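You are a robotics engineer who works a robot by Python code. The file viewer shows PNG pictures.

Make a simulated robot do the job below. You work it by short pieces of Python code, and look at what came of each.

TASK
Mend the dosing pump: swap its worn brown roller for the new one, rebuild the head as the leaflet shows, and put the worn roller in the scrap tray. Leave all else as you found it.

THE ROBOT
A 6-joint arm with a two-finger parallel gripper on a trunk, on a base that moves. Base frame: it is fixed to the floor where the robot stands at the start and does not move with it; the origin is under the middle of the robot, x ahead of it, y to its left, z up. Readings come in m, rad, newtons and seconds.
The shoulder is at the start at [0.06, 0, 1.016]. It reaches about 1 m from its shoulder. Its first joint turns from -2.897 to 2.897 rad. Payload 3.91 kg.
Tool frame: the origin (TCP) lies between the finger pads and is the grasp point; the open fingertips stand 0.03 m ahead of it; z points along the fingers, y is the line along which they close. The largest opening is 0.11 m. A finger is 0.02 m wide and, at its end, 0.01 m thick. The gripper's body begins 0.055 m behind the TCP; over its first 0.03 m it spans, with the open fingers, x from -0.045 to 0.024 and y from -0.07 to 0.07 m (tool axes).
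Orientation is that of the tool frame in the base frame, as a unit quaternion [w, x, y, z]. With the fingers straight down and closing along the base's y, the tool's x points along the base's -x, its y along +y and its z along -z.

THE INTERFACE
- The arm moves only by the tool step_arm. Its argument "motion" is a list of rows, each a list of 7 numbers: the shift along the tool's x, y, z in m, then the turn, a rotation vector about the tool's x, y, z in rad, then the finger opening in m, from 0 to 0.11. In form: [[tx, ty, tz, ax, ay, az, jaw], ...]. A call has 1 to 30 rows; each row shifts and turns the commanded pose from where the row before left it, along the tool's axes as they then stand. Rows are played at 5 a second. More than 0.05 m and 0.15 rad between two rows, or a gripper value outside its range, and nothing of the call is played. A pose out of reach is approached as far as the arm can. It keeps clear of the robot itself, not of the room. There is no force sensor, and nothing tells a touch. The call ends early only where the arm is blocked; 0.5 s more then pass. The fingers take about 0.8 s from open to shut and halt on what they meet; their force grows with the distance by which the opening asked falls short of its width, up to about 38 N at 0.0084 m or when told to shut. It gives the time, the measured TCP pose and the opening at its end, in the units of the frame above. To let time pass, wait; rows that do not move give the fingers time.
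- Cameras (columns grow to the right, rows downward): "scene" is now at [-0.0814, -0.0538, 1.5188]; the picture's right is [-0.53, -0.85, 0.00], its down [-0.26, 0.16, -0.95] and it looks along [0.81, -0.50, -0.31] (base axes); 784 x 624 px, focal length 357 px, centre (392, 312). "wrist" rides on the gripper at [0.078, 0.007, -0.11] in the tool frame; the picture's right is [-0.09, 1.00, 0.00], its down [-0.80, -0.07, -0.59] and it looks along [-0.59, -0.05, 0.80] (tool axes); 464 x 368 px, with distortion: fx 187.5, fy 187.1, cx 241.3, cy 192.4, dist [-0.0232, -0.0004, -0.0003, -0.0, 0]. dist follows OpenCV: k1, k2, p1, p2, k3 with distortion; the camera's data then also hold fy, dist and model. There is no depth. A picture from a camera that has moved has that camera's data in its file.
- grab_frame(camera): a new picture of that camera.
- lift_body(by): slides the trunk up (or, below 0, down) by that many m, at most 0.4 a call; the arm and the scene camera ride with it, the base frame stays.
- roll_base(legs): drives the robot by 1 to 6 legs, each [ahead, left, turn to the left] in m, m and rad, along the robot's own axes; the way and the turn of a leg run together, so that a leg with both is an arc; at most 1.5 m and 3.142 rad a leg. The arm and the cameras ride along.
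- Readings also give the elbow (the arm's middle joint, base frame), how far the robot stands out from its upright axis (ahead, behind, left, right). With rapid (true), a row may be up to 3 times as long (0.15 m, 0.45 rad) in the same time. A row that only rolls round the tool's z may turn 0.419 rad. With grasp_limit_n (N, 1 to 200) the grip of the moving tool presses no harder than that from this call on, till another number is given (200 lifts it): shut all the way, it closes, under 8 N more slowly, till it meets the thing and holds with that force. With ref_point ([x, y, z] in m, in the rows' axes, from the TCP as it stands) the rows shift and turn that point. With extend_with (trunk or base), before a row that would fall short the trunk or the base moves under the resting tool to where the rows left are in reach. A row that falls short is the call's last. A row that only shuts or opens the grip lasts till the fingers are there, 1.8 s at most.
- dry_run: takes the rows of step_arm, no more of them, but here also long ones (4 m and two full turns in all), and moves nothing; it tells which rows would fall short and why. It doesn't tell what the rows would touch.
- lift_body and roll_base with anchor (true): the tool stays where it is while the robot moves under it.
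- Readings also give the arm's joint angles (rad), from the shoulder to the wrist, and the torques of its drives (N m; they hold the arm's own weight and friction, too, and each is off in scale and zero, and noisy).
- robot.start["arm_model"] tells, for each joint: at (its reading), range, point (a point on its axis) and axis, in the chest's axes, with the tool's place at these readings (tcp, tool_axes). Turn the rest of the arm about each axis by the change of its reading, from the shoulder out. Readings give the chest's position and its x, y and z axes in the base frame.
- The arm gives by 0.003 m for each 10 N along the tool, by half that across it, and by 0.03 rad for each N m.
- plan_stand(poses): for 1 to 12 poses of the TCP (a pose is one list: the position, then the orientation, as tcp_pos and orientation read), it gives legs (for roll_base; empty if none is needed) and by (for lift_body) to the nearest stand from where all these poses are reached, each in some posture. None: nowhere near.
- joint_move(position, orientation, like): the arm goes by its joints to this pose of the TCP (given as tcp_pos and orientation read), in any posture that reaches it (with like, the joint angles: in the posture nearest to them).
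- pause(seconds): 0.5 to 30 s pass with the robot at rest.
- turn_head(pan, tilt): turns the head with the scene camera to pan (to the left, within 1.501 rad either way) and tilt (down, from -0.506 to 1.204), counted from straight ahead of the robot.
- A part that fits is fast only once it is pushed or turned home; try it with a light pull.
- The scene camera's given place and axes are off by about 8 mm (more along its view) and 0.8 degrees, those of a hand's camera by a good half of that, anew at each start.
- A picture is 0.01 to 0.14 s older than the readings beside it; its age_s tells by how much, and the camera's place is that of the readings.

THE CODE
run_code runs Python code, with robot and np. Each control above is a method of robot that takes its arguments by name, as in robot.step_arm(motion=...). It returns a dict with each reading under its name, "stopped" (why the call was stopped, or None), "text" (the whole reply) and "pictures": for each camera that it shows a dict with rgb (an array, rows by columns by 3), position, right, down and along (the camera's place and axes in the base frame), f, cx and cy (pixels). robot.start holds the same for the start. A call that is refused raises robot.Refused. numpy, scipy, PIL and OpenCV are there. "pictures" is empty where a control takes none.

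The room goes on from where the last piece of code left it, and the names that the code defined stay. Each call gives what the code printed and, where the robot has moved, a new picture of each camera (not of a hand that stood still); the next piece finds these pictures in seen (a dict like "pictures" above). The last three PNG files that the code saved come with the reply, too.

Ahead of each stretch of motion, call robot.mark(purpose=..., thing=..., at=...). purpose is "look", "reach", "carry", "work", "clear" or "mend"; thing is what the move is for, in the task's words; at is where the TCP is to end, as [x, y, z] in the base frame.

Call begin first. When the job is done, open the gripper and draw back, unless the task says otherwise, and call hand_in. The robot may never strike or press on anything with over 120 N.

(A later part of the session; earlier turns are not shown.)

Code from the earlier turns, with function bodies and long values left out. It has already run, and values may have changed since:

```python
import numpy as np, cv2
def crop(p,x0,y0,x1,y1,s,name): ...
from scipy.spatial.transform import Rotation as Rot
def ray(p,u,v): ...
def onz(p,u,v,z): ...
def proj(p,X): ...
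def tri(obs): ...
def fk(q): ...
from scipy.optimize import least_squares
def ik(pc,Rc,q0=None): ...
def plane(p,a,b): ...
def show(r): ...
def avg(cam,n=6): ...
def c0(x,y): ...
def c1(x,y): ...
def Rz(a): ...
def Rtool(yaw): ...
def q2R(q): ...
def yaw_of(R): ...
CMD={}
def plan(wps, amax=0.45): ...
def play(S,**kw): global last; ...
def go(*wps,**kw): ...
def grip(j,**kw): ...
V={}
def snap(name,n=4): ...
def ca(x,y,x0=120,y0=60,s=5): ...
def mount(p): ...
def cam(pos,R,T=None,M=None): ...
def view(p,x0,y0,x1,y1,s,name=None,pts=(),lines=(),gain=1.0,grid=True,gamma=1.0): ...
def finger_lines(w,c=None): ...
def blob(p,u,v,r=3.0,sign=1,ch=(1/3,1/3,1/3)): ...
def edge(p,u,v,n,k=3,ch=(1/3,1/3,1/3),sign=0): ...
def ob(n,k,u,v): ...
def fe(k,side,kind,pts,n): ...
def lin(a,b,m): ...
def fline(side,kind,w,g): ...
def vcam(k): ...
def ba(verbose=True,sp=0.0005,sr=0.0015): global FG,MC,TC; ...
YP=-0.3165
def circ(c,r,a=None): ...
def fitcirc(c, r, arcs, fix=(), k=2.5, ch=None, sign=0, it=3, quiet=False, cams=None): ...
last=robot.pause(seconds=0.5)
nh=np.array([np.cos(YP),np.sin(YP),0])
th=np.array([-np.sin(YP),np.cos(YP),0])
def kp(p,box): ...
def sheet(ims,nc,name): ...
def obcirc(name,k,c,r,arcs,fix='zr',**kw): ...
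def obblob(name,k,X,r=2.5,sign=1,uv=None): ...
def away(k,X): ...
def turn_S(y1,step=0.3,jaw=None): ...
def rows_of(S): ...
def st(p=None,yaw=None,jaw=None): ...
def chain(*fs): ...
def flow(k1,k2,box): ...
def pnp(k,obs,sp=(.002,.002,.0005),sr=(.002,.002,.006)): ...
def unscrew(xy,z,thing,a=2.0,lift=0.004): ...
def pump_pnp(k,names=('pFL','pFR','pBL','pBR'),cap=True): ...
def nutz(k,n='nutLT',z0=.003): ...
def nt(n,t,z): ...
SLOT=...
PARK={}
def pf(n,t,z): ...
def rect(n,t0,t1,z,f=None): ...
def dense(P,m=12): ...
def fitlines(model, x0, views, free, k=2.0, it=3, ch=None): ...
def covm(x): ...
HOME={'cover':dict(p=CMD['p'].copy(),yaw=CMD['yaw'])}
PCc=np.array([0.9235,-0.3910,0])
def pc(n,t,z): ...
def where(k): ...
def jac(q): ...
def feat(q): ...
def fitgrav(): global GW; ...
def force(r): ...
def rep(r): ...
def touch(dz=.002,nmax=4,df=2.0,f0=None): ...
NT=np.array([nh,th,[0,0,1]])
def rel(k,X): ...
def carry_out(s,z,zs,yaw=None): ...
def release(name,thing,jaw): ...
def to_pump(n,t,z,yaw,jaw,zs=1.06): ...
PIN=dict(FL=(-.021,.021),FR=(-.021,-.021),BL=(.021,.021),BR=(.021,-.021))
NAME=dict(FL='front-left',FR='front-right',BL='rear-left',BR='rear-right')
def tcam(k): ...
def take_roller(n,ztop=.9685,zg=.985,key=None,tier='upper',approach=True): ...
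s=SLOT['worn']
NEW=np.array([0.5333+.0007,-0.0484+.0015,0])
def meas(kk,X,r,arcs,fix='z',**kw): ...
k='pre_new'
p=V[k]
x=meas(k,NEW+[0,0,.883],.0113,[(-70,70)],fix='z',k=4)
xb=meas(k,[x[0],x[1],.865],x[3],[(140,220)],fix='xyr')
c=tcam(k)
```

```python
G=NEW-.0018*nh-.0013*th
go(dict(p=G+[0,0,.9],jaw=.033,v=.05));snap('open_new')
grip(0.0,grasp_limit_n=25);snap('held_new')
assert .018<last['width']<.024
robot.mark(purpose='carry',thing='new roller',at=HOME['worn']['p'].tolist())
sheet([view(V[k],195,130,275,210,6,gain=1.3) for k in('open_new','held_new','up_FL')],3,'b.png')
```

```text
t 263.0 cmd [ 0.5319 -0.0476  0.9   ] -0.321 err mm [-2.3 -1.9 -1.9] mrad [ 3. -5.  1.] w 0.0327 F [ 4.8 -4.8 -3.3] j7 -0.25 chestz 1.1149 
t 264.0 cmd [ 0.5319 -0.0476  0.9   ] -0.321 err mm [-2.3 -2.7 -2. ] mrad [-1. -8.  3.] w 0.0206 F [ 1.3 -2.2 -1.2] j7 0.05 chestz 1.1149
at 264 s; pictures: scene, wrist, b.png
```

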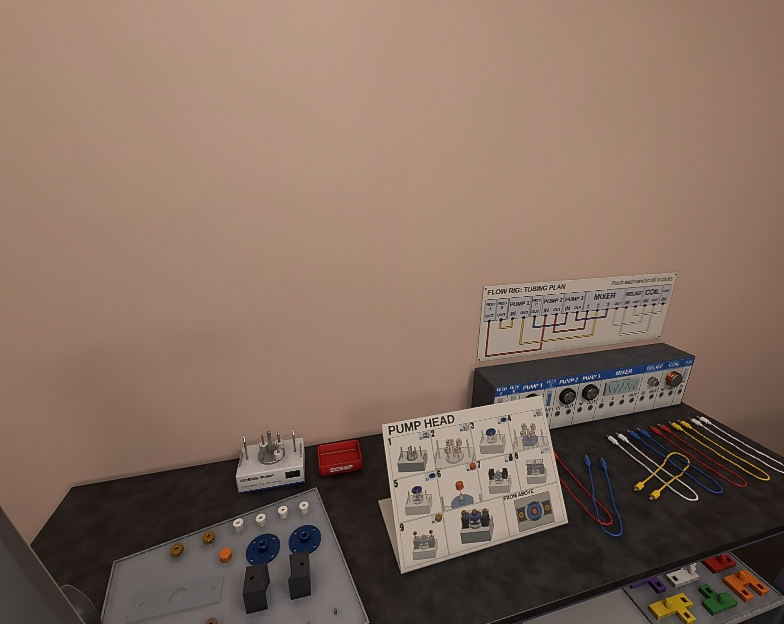

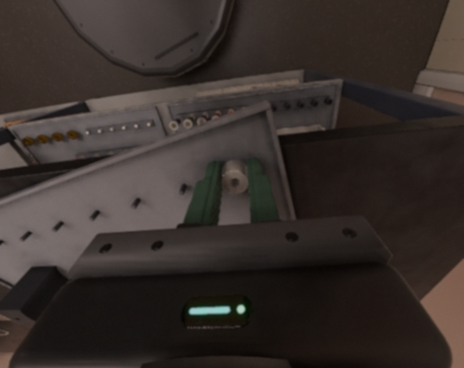

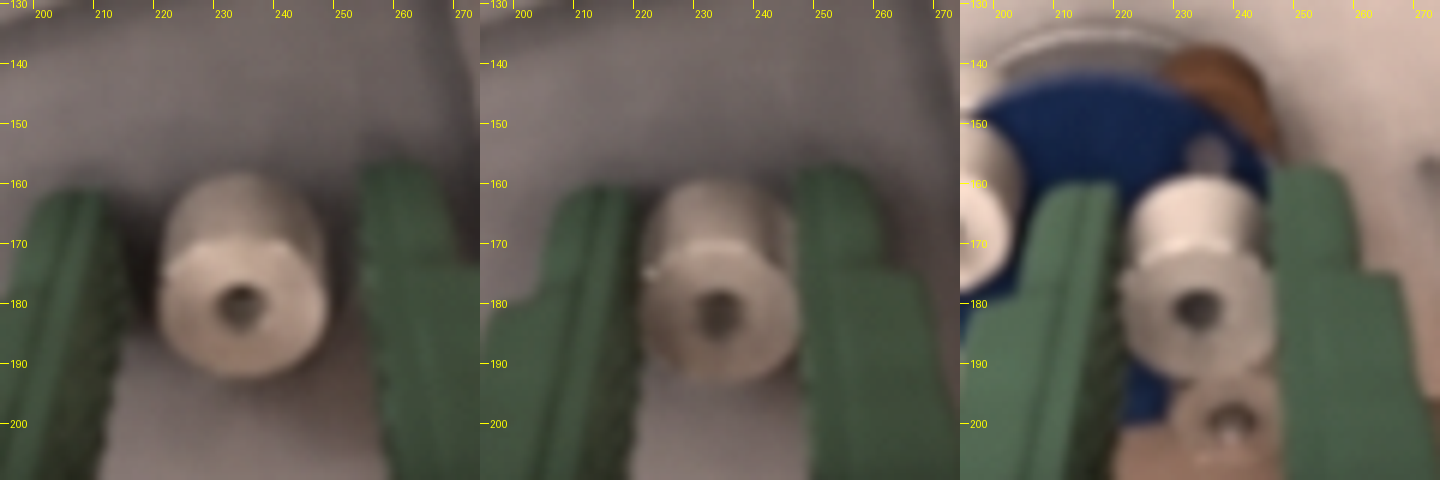

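```python
def carry_in(xy,z,zs,yaw=None,lift=.012,vend=.04):
    p0=CMD['p'].copy();yaw=CMD['yaw'] if yaw is None else yaw;xy=np.array(xy[:2])
    return go(dict(p=p0+[0,0,lift],v=.05),dict(p=p0+[0,0,.07],v=.15,r=.03),dict(p=[*(p0[:2]*.6+xy*.4),zs-.003],yaw=CMD['yaw']*.4+yaw*.6,v=.22,r=.05),dict(p=[*xy,zs],yaw=yaw,v=.18,r=.01),dict(p=[*xy,z],v=vend))
c=tcam('h0')
CORN=[onz(c,u,v,.921) for u,v in((156,86),(308,72),(182,176),(298,167))]
print([np.round((X-PCc)@NT.T,4) for X in CORN])
FEAT=CORN+[pc(0,.0625,.996),pc(0,-.0625,.996),pc(0,.0625,.922),pc(0,-.0625,.922),pc(-.024,.079,.923),pc(-.024,-.079,.923)]
def handmask(w,box):
    m=np.zeros((368,464),np.uint8);c=cam(np.zeros(3),np.eye(3))
    for s in(-1,1):
        P=np.array([[x,s*y,z] for x in(-.011,.011) for y in(w/2-.001,w/2+.018) for z in(.031,-.055)]);cv2.fillConvexPoly(m,cv2.convexHull(proj(c,P).astype(np.int32)),1)
    cv2.fillPoly(m,[np.array([[90,230],[366,212],[464,350],[464,368],[0,368]])],1)
    if box: m[box[1]:box[3],box[0]:box[2]]=1
    return cv2.dilate(m,np.ones((3,3)))>0
def handpose(ref,cur,box=None,extra=(),verbose=True,h=8):
    # pose of the hand in 'cur', in the frame in which 'ref' stands at tcam(ref)
    c=tcam(ref);m=handmask(V[ref]['w'],box)|handmask(V[cur]['w'],box);X=[];F=[];c1=tcam(cur)
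    for P in list(FEAT)+list(extra):
        q=proj(c,P);u,v=int(round(q[0])),int(round(q[1]));b=(u-h,v-h,u+h+1,v+h+1)
        if b[0]<3 or b[1]<3 or b[2]>460 or b[3]>364 or m[b[1]-2:b[3]+2,b[0]-2:b[2]+2].any(): continue
        f=flow(ref,cur,b)
        if np.linalg.norm(f-(proj(c1,P)-q))>5: continue
        X.append(P);F.append(q+f)
    X=np.array(X);F=np.array(F);p0=V[cur]['cp'].copy();p0[2]=V[cur]['mp'][2]+.0003
    fn=lambda d:np.r_[((proj(cam(p0+d[:3],Rot.from_rotvec(d[3:]).as_matrix()@V[cur]['mR']),X)-F)/.15).ravel(),d[:3]/.0015,d[3:]/.004]
    s=least_squares(fn,np.zeros(6),loss='soft_l1',x_scale=1e-3);d=s.x
    if verbose: print('features',len(X),'res px',np.round(np.abs(s.fun[:-6].reshape(-1,2)).max(1)*.15,2),'d',np.round(d*1e3,1))
    return p0+d[:3],Rot.from_rotvec(d[3:]).as_matrix()@V[cur]['mR']
def refpose(ref): p=V[ref]['cp'].copy();p[2]=V[ref]['mp'][2]+.0003;return p,V[ref]['mR']
TCAM=cam(np.zeros(3),np.eye(3))
def inhand(kk,c0,r,arcs,fix='z',**kw):
    # circle of a held part in the tool frame (z along the fingers); arcs in degrees, 0 = away from the camera
    cs={kk:cam(np.zeros(3),Rtool(YP))};x=fitcirc(Rtool(YP)@np.array(c0),r,{kk:arcs},fix=fix,cams=cs,quiet=True,**kw);return Rtool(YP).T@x[:3],x[3]
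def offset(ref,cur,tp_ref,tp_cur,box,extra=()):
    p,R=handpose(ref,cur,box,extra);p0,R0=refpose(ref);e=(p+R@tp_cur-p0-R0@tp_ref)@NT.T
    print('offset n,t,z mm',np.round(e*1e3,1),'turn mrad',np.round(NT@Rot.from_matrix(R@R0.T).as_rotvec()*1e3,1));return e
carry_in(HOME['FL']['p'],1.016,1.035,lift=.02)
snap('over_new')
for ref in('up_FL','up_worn'):
    a,_=inhand(ref,[-.002,0,.0165],.0034,[(0,359)],k=2);b,_=inhand('over_new',[-.002,0,.0165],.0034,[(0,359)],k=2);print(ref,a,b)
    offset(ref,'over_new',a+[0,0,.018],b+[0,0,.018],(218,150,250,196))
sheet([view(V[k],195,130,275,210,6,gain=1.3) for k in('up_worn','over_new','up_FL')],3,'b.png')
```

```text
[array([-0.0592, -0.0808,  0.921 ]), array([-0.0569,  0.0834,  0.921 ]), array([ 0.0561, -0.084 ,  0.921 ]), array([0.0577, 0.0823, 0.921 ])]
t 269.3 cmd [ 0.9082 -0.364   1.016 ] -0.321 err mm [-1.3 -0.5 -0.7] mrad [-1. -6.  3.] w 0.0206 F [ 0.2  0.3 -0.3] j7 0.05 chestz 1.1152 
up_FL [-0.0034 -0.0001  0.0165] [-0.0037 -0.0002  0.0165]
features 6 res px [0.04 0.11 0.16 0.08 0.22 0.05] d [ 0.3  0.9 -0.3  2.   2.3 -0.1]
offset n,t,z mm [0.4 0.7 0.3] turn mrad [-4.1 -2.1 -0.1]
up_worn [-0.0022 -0.0001  0.0165] [-0.0037 -0.0002  0.0165]
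features 6 res px [0.13 0.17 0.29 0.15 0.12 0.11] d [-0.9 -0.5 -0.1  3.2  2.  -0.8]
offset n,t,z mm [ 1.  -0.7 -1. ] turn mrad [ 1.4 -3.3 -0.8]
at 269 s; pictures: scene, wrist, b.png
```

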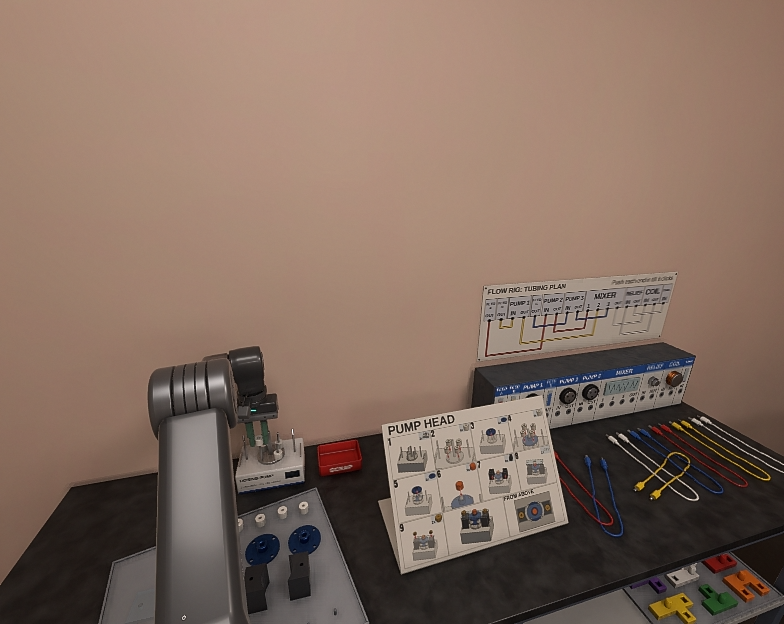

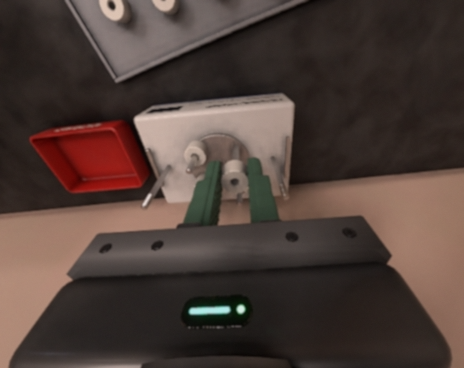

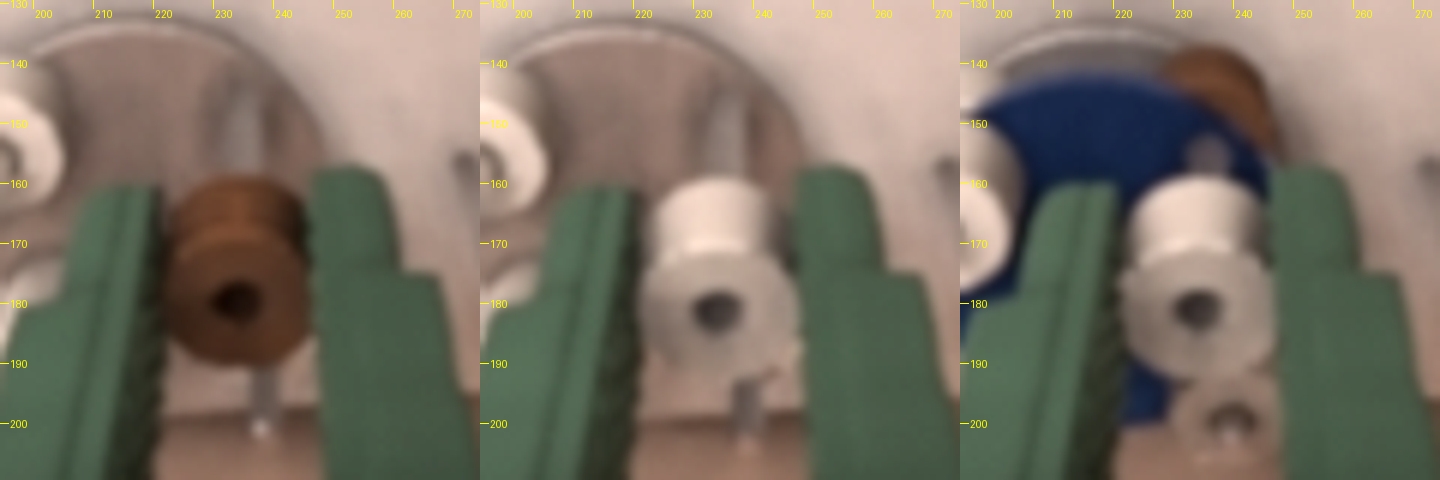

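```python
xy=HOME['FL']['p'][:2]-.0003*nh[:2]
r=go(dict(p=[*xy,1.002],v=.02));snap('in_new')
if abs(force(r)[2])<3 and r['tcp_pos'][2]<1.004:
    r=go(dict(p=[*xy,.969],v=.04),dict(p=[*xy,.9625],v=.02));snap('seat_new')
    sheet([view(V[k],195,130,275,210,6,gain=1.3) for k in('in_new','seat_new','held_worn')],3,'b.png')
```

```text
t 270.3 cmd [ 0.9079 -0.3639  1.002 ] -0.321 err mm [-0.7 -0.8 -1.1] mrad [-1. -8.  3.] w 0.0206 F [ 1.7 -0.5  0.6] j7 0.0 chestz 1.1151 
t 272.2 cmd [ 0.9079 -0.3639  0.9625] -0.321 err mm [-0.8 -1.  -0.3] mrad [-1. -4.  3.] w 0.0206 F [0.2 0.1 0.1] j7 0.1 chestz 1.1152
at 272 s; pictures: scene, wrist, b.png
```

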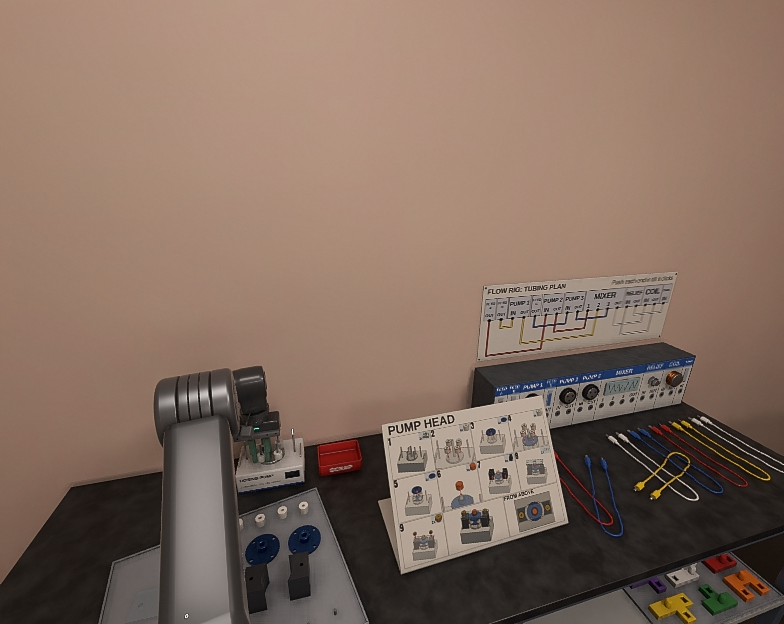

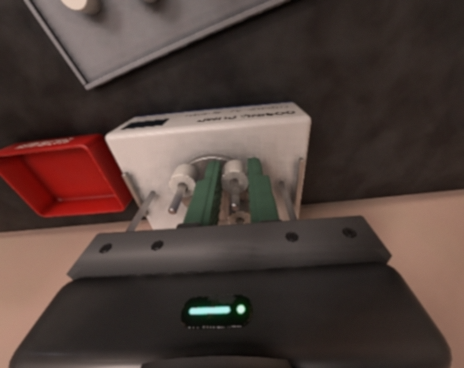

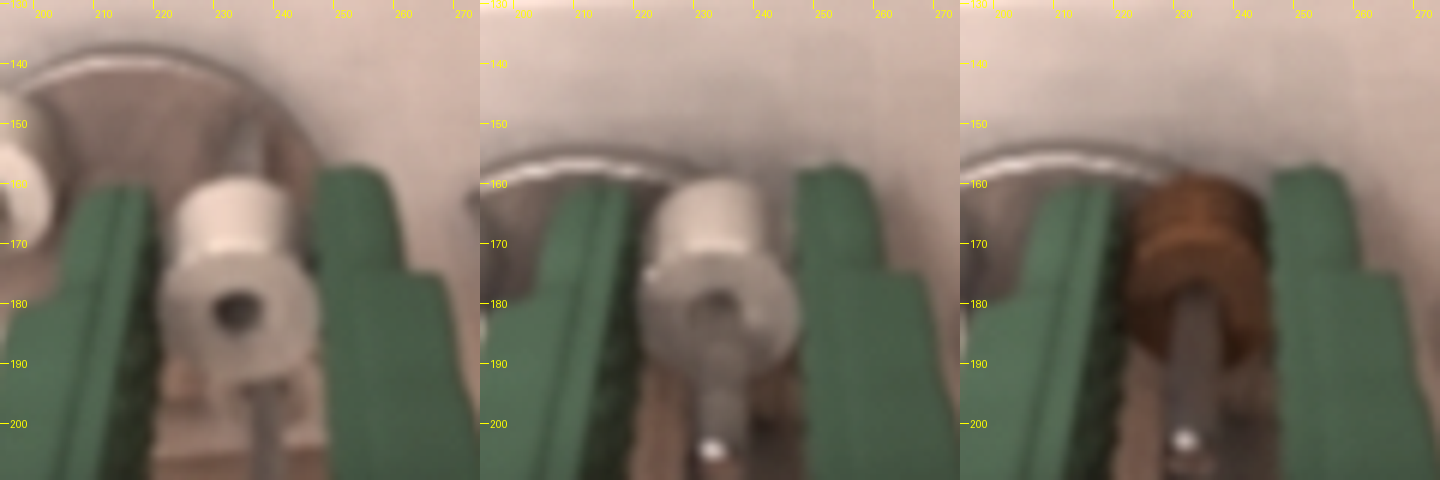

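```python
go(dict(p=[*xy,.9602],v=.015))
robot.mark(purpose='clear',thing='new roller',at=[*xy,1.035])
grip(.032);snap('done_new')
def to_park(name,jaw,zs,thing,dz=0.0,zslow=None):
    p0=CMD['p'].copy();g=PARK[name]['p']+[0,0,dz];yaw=PARK[name]['yaw'];robot.mark(purpose='reach',thing=thing,at=g.tolist())
    return go(dict(p=[*p0[:2],zs-.013],v=.08),dict(p=[*p0[:2],zs],v=.12,r=.012),dict(p=[*(p0[:2]*.35+g[:2]*.65),zs-.005],yaw=CMD['yaw']*.25+yaw*.75,jaw=jaw,v=.22,r=.05),dict(p=g+[0,0,.06],yaw=yaw,v=.2,r=.025),dict(p=g+[0,0,.012],v=.1),dict(p=g,v=.025))
to_park('disc1',.035,1.045,'middle blue disc',dz=.001);snap('re_disc1')
sheet([view(V[k],180,105,290,205,5,gain=1.3,gamma=.75) for k in('done_new','park_disc1','re_disc1')],3,'a.png')
print(flow('park_disc1','re_disc1',(198,140,214,156)),flow('park_disc1','re_disc1',(250,135,266,151)))
```

```text
t 272.6 cmd [ 0.9079 -0.3639  0.9602] -0.321 err mm [-0.8 -2.2  0.4] mrad [-1. -4.  3.] w 0.0206 F [-1.  -0.1  2.2] j7 0.13 chestz 1.1152 
t 273.4 cmd [ 0.9079 -0.3639  0.9602] -0.321 err mm [-1.1 -1.7 -1.4] mrad [-1. -4.  3.] w 0.0312 F [-1.1  0.3  2.5] j7 0.07 chestz 1.1151 
t 277.5 cmd [ 0.674  -0.3964  0.9022] -0.321 err mm [-1.6 -2.1 -0.4] mrad [ 1. -4.  3.] w 0.034 F [-0.4 -1.   1. ] j7 0.12 chestz 1.1145 
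[1.1686 0.2477] [1.1368 0.4161]
at 278 s; pictures: scene, wrist, a.png
```

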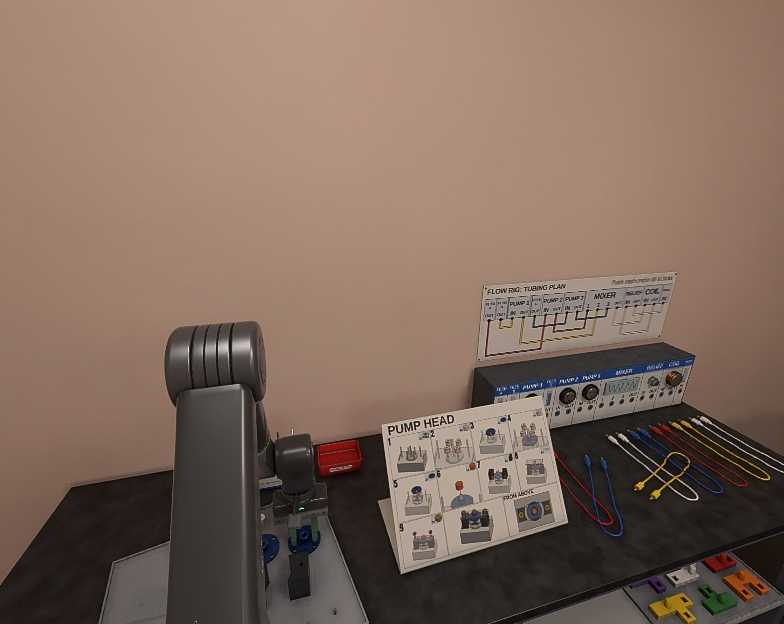

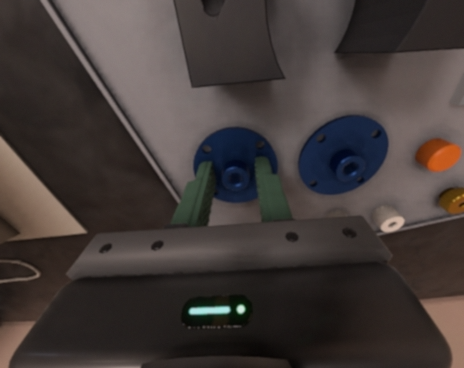

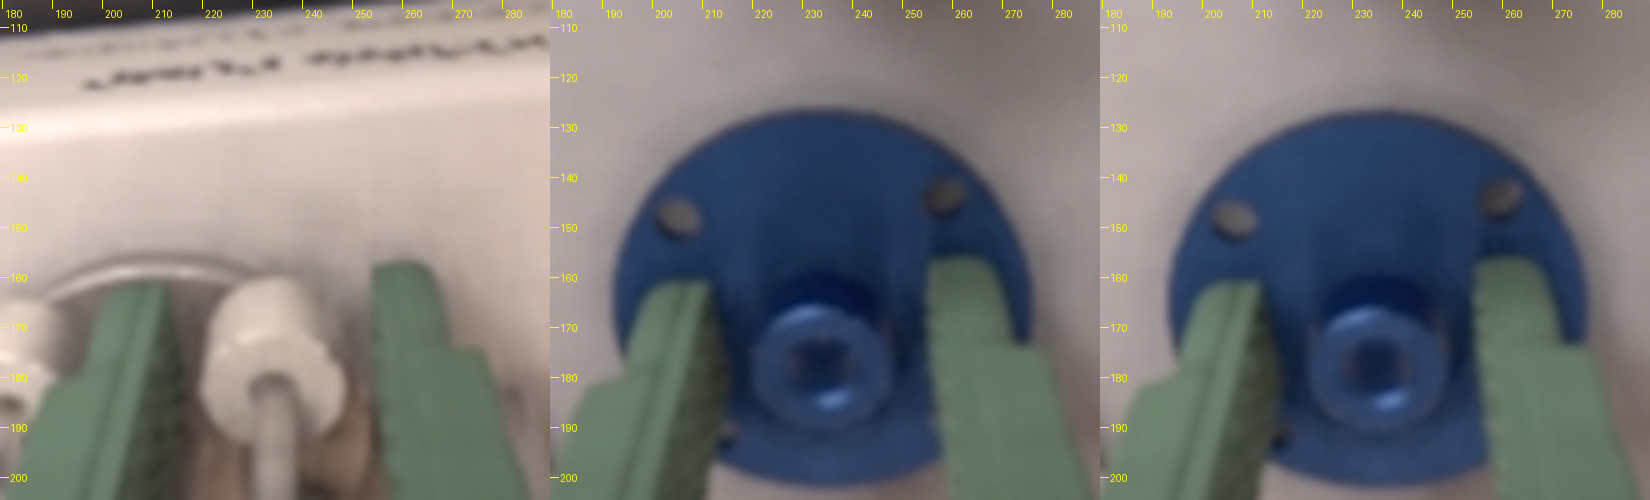

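```python
grip(0.0,grasp_limit_n=30);snap('held_disc1');assert .018<last['width']<.023
robot.mark(purpose='carry',thing='middle blue disc',at=HOME['disc1']['p'].tolist())
carry_in(HOME['disc1']['p'],1.043,1.058)
snap('over_disc1')
def disc_in_hand(kk,zt):
    c,r=inhand(kk,[0,0,zt],.0352,[(-25,25),(75,100),(260,285),(150,210)],fix='z',k=2)
    hs=[inhand(kk,c+np.array([.021,s*.021,.001]),.0036,[(0,359)],k=2)[0] for s in(-1,1)]
    d=hs[1]-hs[0];print(kk,'centre',c,'r',round(r,4),'holes',hs[0],hs[1],'angle',round(np.arctan2(d[0],d[1]),4));return c
a=disc_in_hand('k5',.030);b=disc_in_hand('held_disc1',.030);disc_in_hand('k4',.030);disc_in_hand('over_disc1',.030)
offset('k4','over_disc1',a+[0,0,.006],b+[0,0,.006],(190,122,280,205))
sheet([view(V[k],180,105,290,205,5,gain=1.3,gamma=.75) for k in('k4','over_disc1')],3,'a.png')
```

```text
t 278.5 cmd [ 0.674  -0.3964  0.9022] -0.321 err mm [-1.2 -2.  -0.3] mrad [-0. -2.  5.] w 0.0201 F [ 0.2 -1.3  1.3] j7 0.12 chestz 1.1145 
t 281.9 cmd [ 0.9236 -0.3913  1.043 ] -0.321 err mm [-0.3 -2.6 -0.8] mrad [0. 0. 5.] w 0.0201 F [ 0.2  0.  -0.7] j7 0.03 chestz 1.1141 
k5 centre [-0.0004  0.0003  0.03  ] r 0.0359 holes [ 0.0204 -0.0201  0.031 ] [0.0201 0.0214 0.031 ] angle -0.0073
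held_disc1 centre [-0.0004  0.0002  0.03  ] r 0.0358 holes [ 0.0204 -0.0201  0.031 ] [0.02   0.0215 0.031 ] angle -0.0113
k4 centre [-0.001   0.0001  0.03  ] r 0.0354 holes [ 0.0206 -0.0203  0.031 ] [0.0202 0.0211 0.031 ] angle -0.0095
over_disc1 centre [-0.001   0.0001  0.03  ] r 0.0354 holes [ 0.0205 -0.0203  0.031 ] [0.02  0.021 0.031] angle -0.0107
features 7 res px [0.14 0.06 0.14 0.09 0.06 0.14 0.09] d [ 0.4 -0.8  0.6  1.7  0.4 -3.3]
offset n,t,z mm [ 0.7 -0.7 -0.5] turn mrad [-2.5  0.3  0.9]
at 282 s; pictures: scene, wrist, a.png
```

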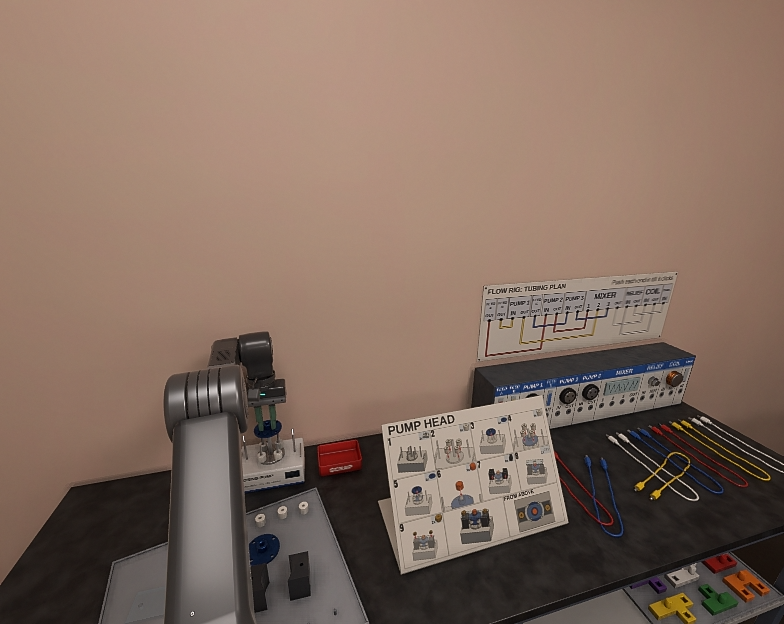

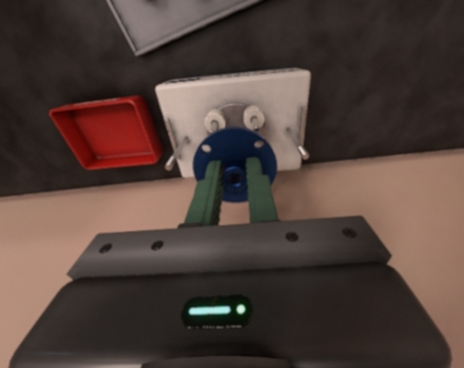

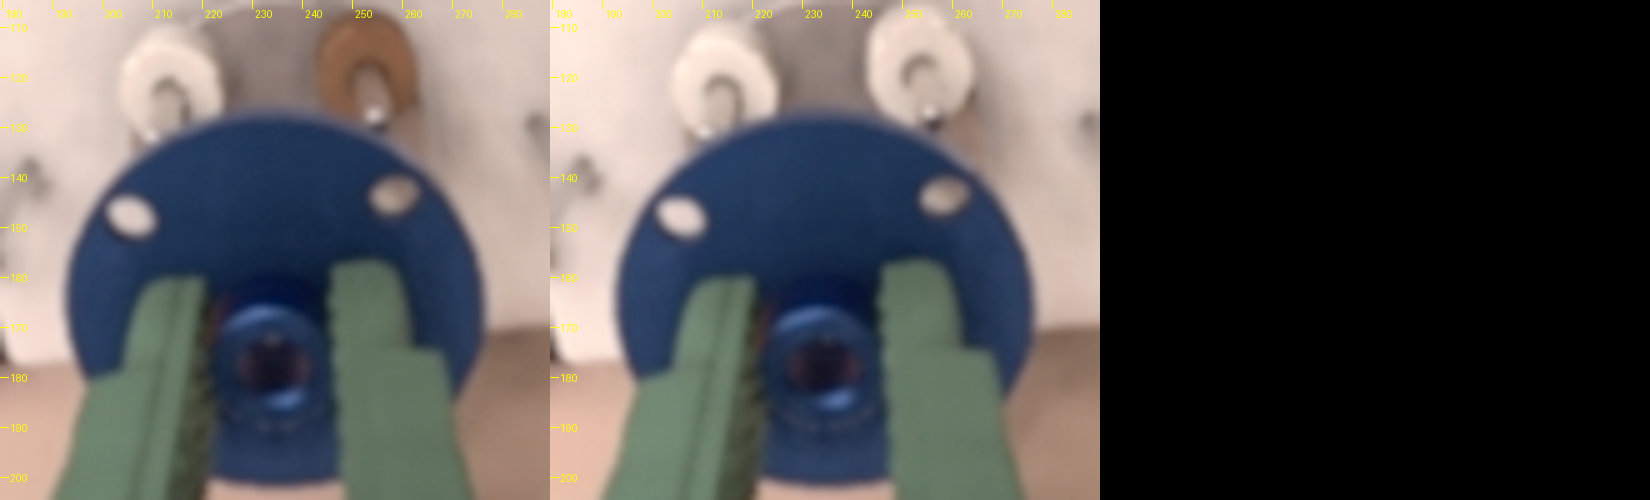

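```python
def insert(xy,steps,fmax=3.5,tag=None):
    for i,(z,v) in enumerate(steps):
        r=go(dict(p=[*xy[:2],z],v=v))
        if tag: snap('%s_%d'%(tag,i))
        if i<len(steps)-1 and (force(r)[2]>fmax or r['tcp_pos'][2]>z+.0025): print('HELD UP');return False
    return True
xy=HOME['disc1']['p']-.0004*nh+.0004*th
ok=insert(xy,[(1.028,.02),(1.006,.025),(.9812,.03)],tag='in_disc1')
sheet([view(V[k],180,105,290,205,5,gain=1.3,gamma=.75) for k in('in_disc1_0',[k for k in V if k.startswith('in_disc1')][-1],'k2')],3,'a.png')
```

```text
t 283.1 cmd [ 0.9233 -0.3908  1.028 ] -0.321 err mm [-0.9 -0.7 -1.6] mrad [0. 0. 5.] w 0.0201 F [ 0.   0.2 -0.3] j7 0.01 chestz 1.1141 
t 284.4 cmd [ 0.9233 -0.3908  1.006 ] -0.321 err mm [-1.9 -1.8  0. ] mrad [-0. -2.  5.] w 0.0201 F [-0.5  0.1 -0.6] j7 0.09 chestz 1.1141 
t 285.6 cmd [ 0.9233 -0.3908  0.9812] -0.321 err mm [-1.4 -1.7  2. ] mrad [-0. -2.  5.] w 0.0201 F [-1.   0.6  2.7] j7 0.09 chestz 1.1141
at 286 s; pictures: scene, wrist, a.png
```

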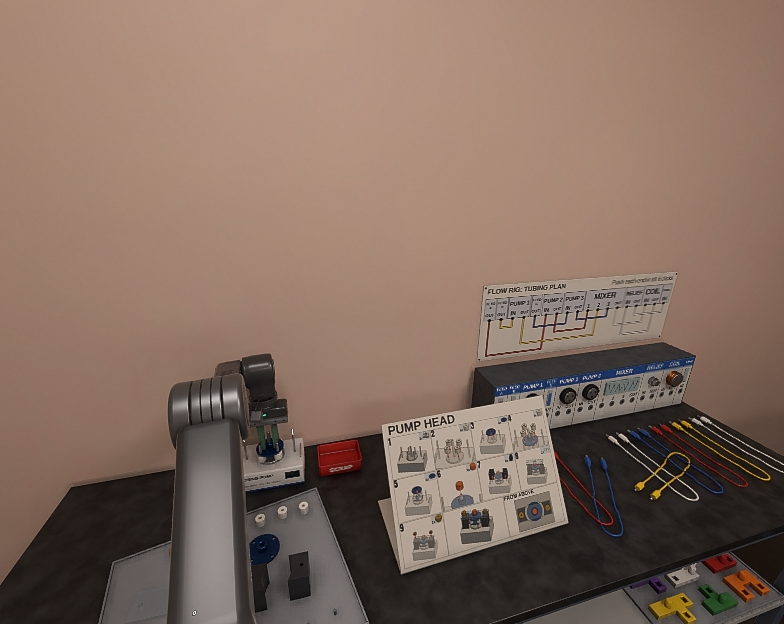

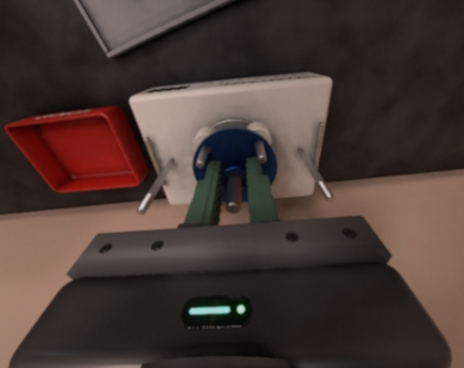

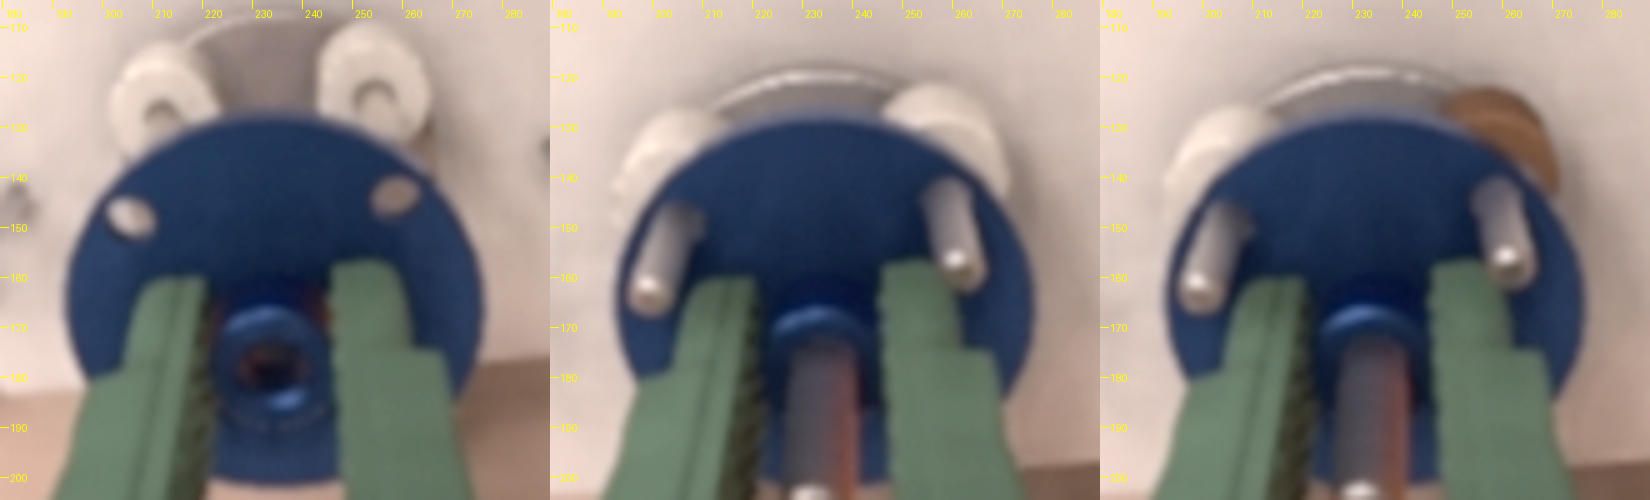

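```python
robot.mark(purpose='clear',thing='middle blue disc',at=[*xy[:2],1.045])
play(chain(lambda:st([*xy[:2],.9832]),lambda:st(jaw=.034)));snap('done_disc1')
def fetch_roller(n,zs_out):
    thing='upper %s roller'%NAME[n]
    to_park(n,.032,zs_out,thing,dz=.0003);snap('re_'+n);f=flow('park_'+n,'re_'+n,(224,163,245,190));print('shift px',f)
    assert np.abs(f).max()<3
    grip(0.0,grasp_limit_n=25);assert .018<last['width']<.024
    robot.mark(purpose='carry',thing=thing,at=HOME[n]['p'].tolist())
    carry_in(HOME[n]['p'],1.016,1.035 if PIN[n][0]<0 else 1.052);snap('over_'+n)
    x0=-.003 if PIN[n][0]<0 else .001
    a,_=inhand('up_'+n,[x0,0,.0165],.0034,[(0,359)],k=2.5);b,_=inhand('over_'+n,[x0,0,.0165],.0034,[(0,359)],k=2.5);print(a,b)
    e=offset('up_'+n,'over_'+n,a+[0,0,.018],b+[0,0,.018],(218,150,250,196))
    sheet([view(V[k+n],195,130,275,210,6,gain=1.3) for k in('up_','over_')],2,'b.png')
    return e
e=fetch_roller('BR',1.048)
```

```text
t 286.3 cmd [ 0.9233 -0.3908  0.9832] -0.321 err mm [-1.  -1.9 -0.2] mrad [0. 0. 5.] w 0.0348 F [0.3 0.2 0.2] j7 0.02 chestz 1.114 
t 289.9 cmd [ 0.7548 -0.4228  0.8997] -0.321 err mm [-2.7 -3.6 -2.6] mrad [0. 2. 5.] w 0.032 F [-0.  -0.5 -0.2] j7 0.03 chestz 1.1152 
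shift px [1.7125 1.4512]
t 291.1 cmd [ 0.7548 -0.4228  0.8997] -0.321 err mm [-2.3 -3.5 -2.3] mrad [-4.  1.  5.] w 0.0198 F [ 0.5 -1.2 -0.3] j7 0.08 chestz 1.1152 
t 294.7 cmd [ 0.9387 -0.4189  1.016 ] -0.321 err mm [-1.8 -1.6 -2.1] mrad [-4.  1.  5.] w 0.0197 F [ 0.3  0.2 -0.2] j7 0.06 chestz 1.1154 
[ 0.0011 -0.0001  0.0165] [ 0.0001 -0.0002  0.0165]
features 9 res px [0.02 0.11 0.18 0.02 0.05 0.3  0.26 0.2  0.11] d [-0.3 -0.3  0.9  2.3 -0.4  1.1]
offset n,t,z mm [ 0.8 -0.7 -0.7] turn mrad [-5.6 -1.   3.4]
at 295 s; pictures: scene, wrist, b.png
```

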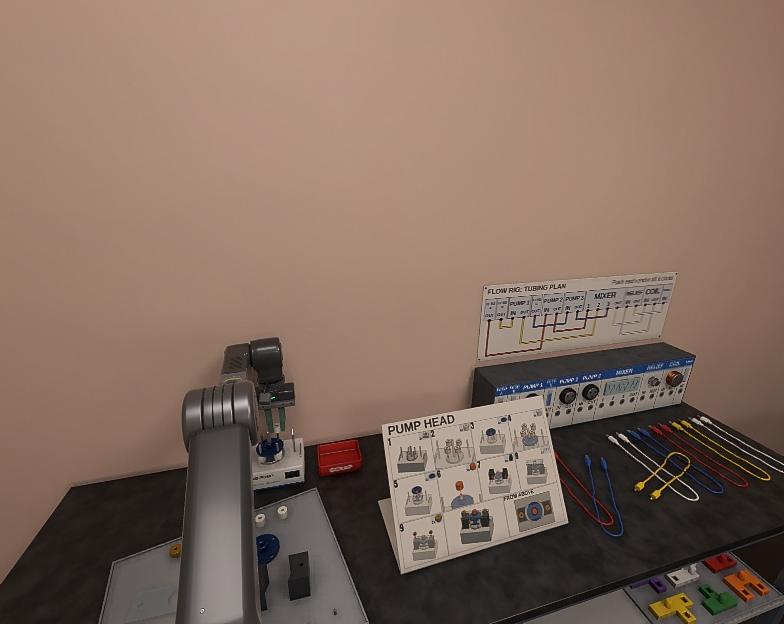

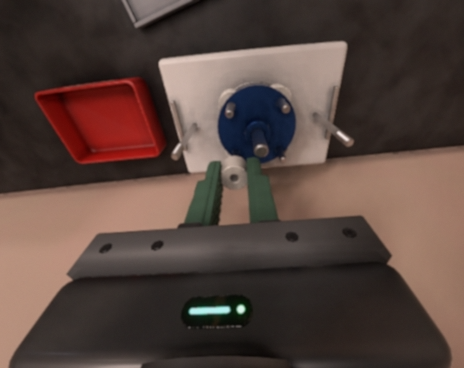

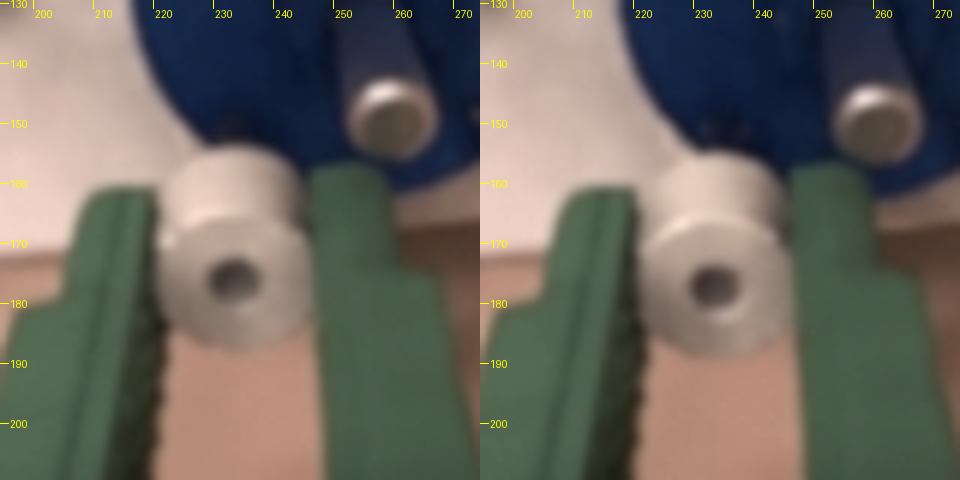

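```python
def seat_roller(n,e):
    xy=HOME[n]['p']-.6*e[0]*nh-.6*e[1]*th
    ok=insert(xy,[(1.002,.02),(.983,.03)],tag='in_'+n)
    ks=[k for k in V if k.startswith('in_'+n)]
    sheet([view(V[k],195,130,275,210,6,gain=1.3) for k in(ks[-1],'held_'+n if n!='FL' else 'j2')],2,'a.png')
    return ok
ok=seat_roller('BR',e)
```

```text
t 295.9 cmd [ 0.9383 -0.4184  1.002 ] -0.321 err mm [-0.3 -1.  -0.8] mrad [-4. -1.  5.] w 0.0197 F [ 1.2 -0.6  0.5] j7 0.07 chestz 1.1154 
t 296.9 cmd [ 0.9383 -0.4184  0.983 ] -0.321 err mm [-0.8 -2.6  0.4] mrad [-2.  0.  7.] w 0.0197 F [-0.6  0.2  2.9] j7 0.03 chestz 1.1155
at 297 s; pictures: scene, wrist, a.png
```

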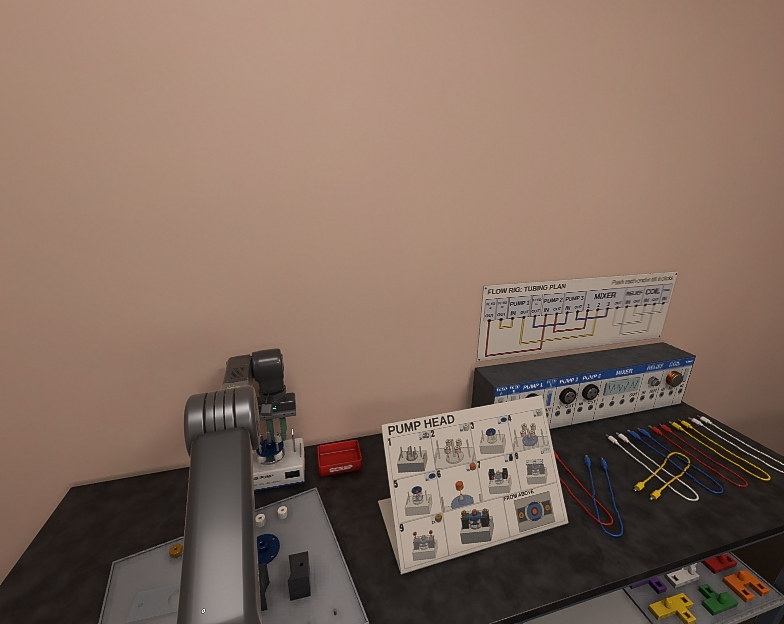

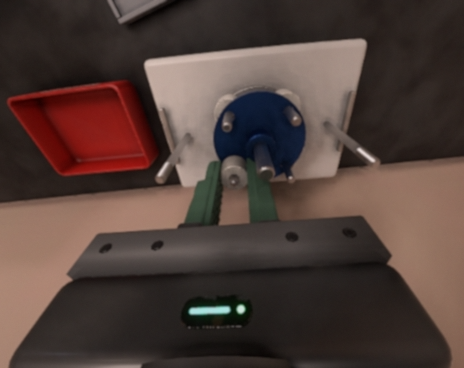

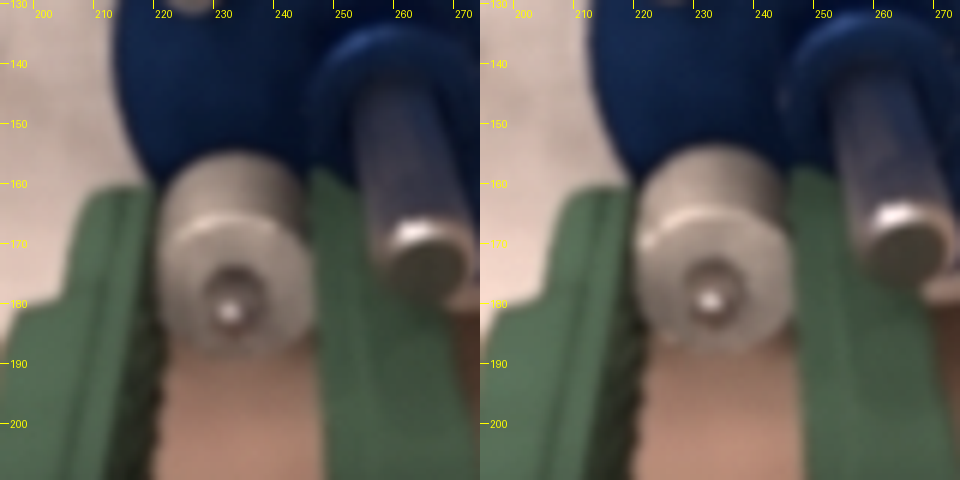

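```python
def let_go(thing,jaw,key,dz=.0015):
    robot.mark(purpose='clear',thing=thing,at=[*CMD['p'][:2],1.05])
    play(chain(lambda:st(CMD['p']+[0,0,dz]),lambda:st(jaw=jaw)));snap('done_'+key)
let_go('upper rear-right roller',.031,'BR')
e=fetch_roller('BL',1.052)
if np.abs(e[:2]).max()<.002: ok=seat_roller('BL',e)
```

```text
t 297.8 cmd [ 0.9383 -0.4184  0.9845] -0.321 err mm [-0.3 -3.  -1.3] mrad [-2.  2.  7.] w 0.0308 F [-0.2  0.2 -0.4] j7 0.07 chestz 1.1153 
t 301.5 cmd [ 0.7745 -0.3241  0.8997] -0.321 err mm [-1.7 -2.6 -1.4] mrad [-2.  2.  7.] w 0.0317 F [ 0.1 -1.1 -0.2] j7 0.02 chestz 1.1154 
shift px [0.6889 2.0684]
t 302.7 cmd [ 0.7745 -0.3241  0.8997] -0.321 err mm [-1.7 -1.5 -1.6] mrad [-4.  1.  7.] w 0.0195 F [-0.1 -0.8  0.1] j7 0.12 chestz 1.1153 
t 306.2 cmd [ 0.9522 -0.3786  1.016 ] -0.321 err mm [-0.6 -2.4 -1. ] mrad [-4. -1.  7.] w 0.0194 F [ 0.6 -0.  -0.5] j7 0.12 chestz 1.1161 
[ 0.0013 -0.0002  0.0165] [ 0.0002 -0.0002  0.0165]
features 10 res px [0.03 0.1  0.08 0.01 0.13 0.07 0.21 0.01 0.46 0.07] d [-0.1 -0.2 -0.7  3.2  1.7  1.9]
offset n,t,z mm [ 1.1 -0.4 -0.7] turn mrad [-5.4  1.3  3.9]
t 307.3 cmd [ 0.9517 -0.3782  1.002 ] -0.321 err mm [-0.6 -1.3 -0.2] mrad [-4. -1.  7.] w 0.0194 F [ 1.1 -0.6  0.1] j7 0.1 chestz 1.1161 
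t 308.4 cmd [ 0.9517 -0.3782  0.983 ] -0.321 err mm [-1.  -1.3  0.8] mrad [-4. -1.  7.] w 0.0194 F [ 1.7 -0.8  1.4] j7 -0.04 chestz 1.1161
at 308 s; pictures: scene, wrist, b.png, a.png
```

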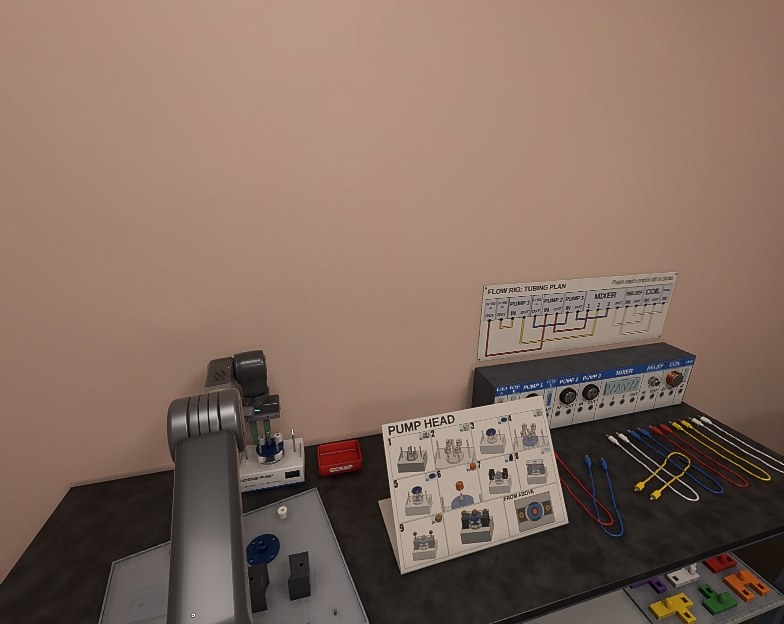

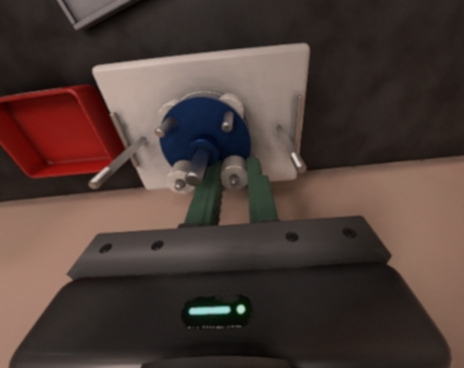

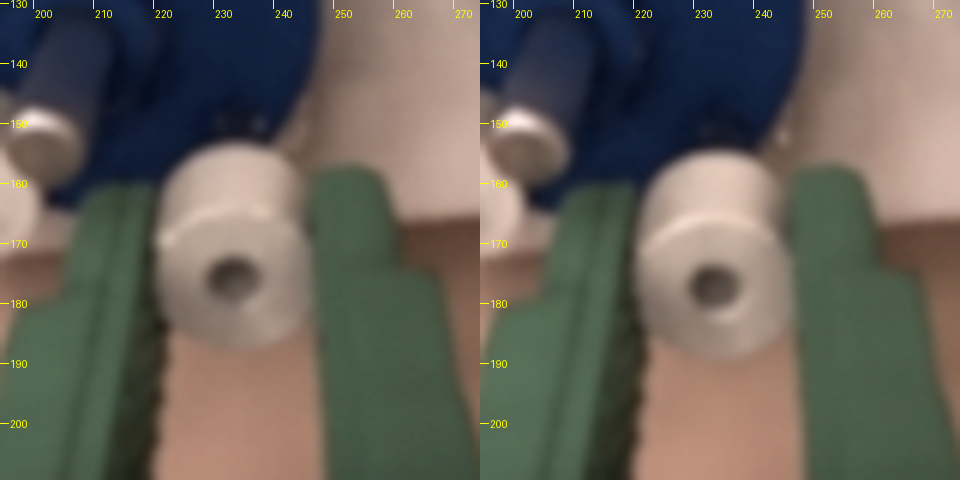

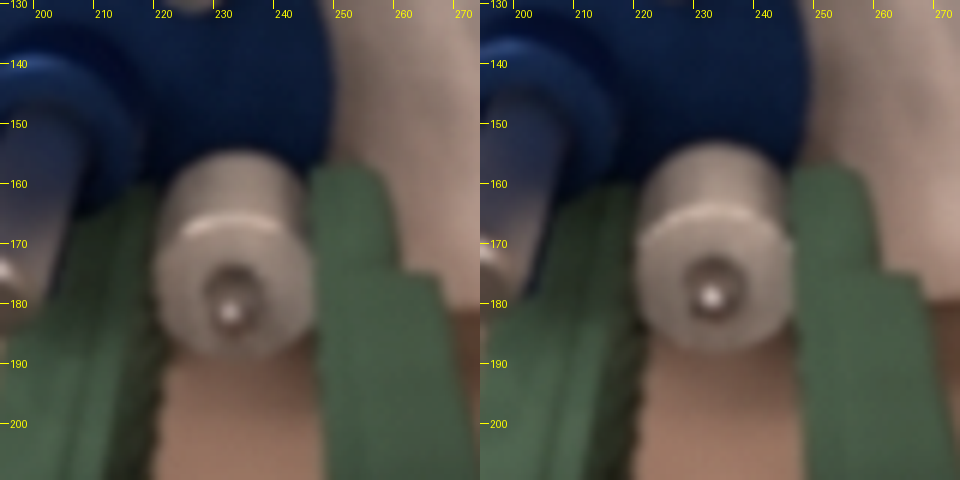

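```python
let_go('upper rear-left roller',.031,'BL')
e=fetch_roller('FR',1.052)
if np.abs(e[:2]).max()<.002: ok=seat_roller('FR',e)
```

```text
t 309.2 cmd [ 0.9517 -0.3782  0.9845] -0.321 err mm [-1.7 -1.3 -2.3] mrad [-4. -1.  7.] w 0.0304 F [-0.   0.4  0.7] j7 0.02 chestz 1.1161 
t 313.0 cmd [ 0.7656 -0.3738  0.8997] -0.321 err mm [-2.6 -2.  -1.2] mrad [-2. -2.  7.] w 0.0318 F [-0.8 -0.6 -0.2] j7 0.07 chestz 1.116 
shift px [1.5563 0.4724]
t 314.2 cmd [ 0.7656 -0.3738  0.8997] -0.321 err mm [-2.3 -1.8 -1.5] mrad [0. 0. 7.] w 0.0196 F [-0.5 -0.1  1.1] j7 0.06 chestz 1.116 
t 317.0 cmd [ 0.8953 -0.4038  1.016 ] -0.321 err mm [-1.7 -1.5 -1.3] mrad [0. 2. 7.] w 0.0195 F [0.  0.8 0.6] j7 -0.05 chestz 1.116 
[-0.0029 -0.0002  0.0165] [-0.0032 -0.0003  0.0165]
features 7 res px [0.05 0.08 0.18 0.04 0.09 0.18 0.06] d [-0.6  0.1  0.3  0.8 -3.1 -2.9]
offset n,t,z mm [-0.5 -0.3 -1.3] turn mrad [-3.8  6.5  3.4]
t 318.0 cmd [ 0.8956 -0.4037  1.002 ] -0.321 err mm [-0.  -2.7  0. ] mrad [0. 0. 7.] w 0.0195 F [ 0.1 -0.1  0.2] j7 0.1 chestz 1.116 
t 319.0 cmd [ 0.8956 -0.4037  0.983 ] -0.321 err mm [-2.2 -2.6  0.7] mrad [0. 0. 7.] w 0.0195 F [-0.6  0.1  3.8] j7 -0.03 chestz 1.116
at 319 s; pictures: scene, wrist, b.png, a.png
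```

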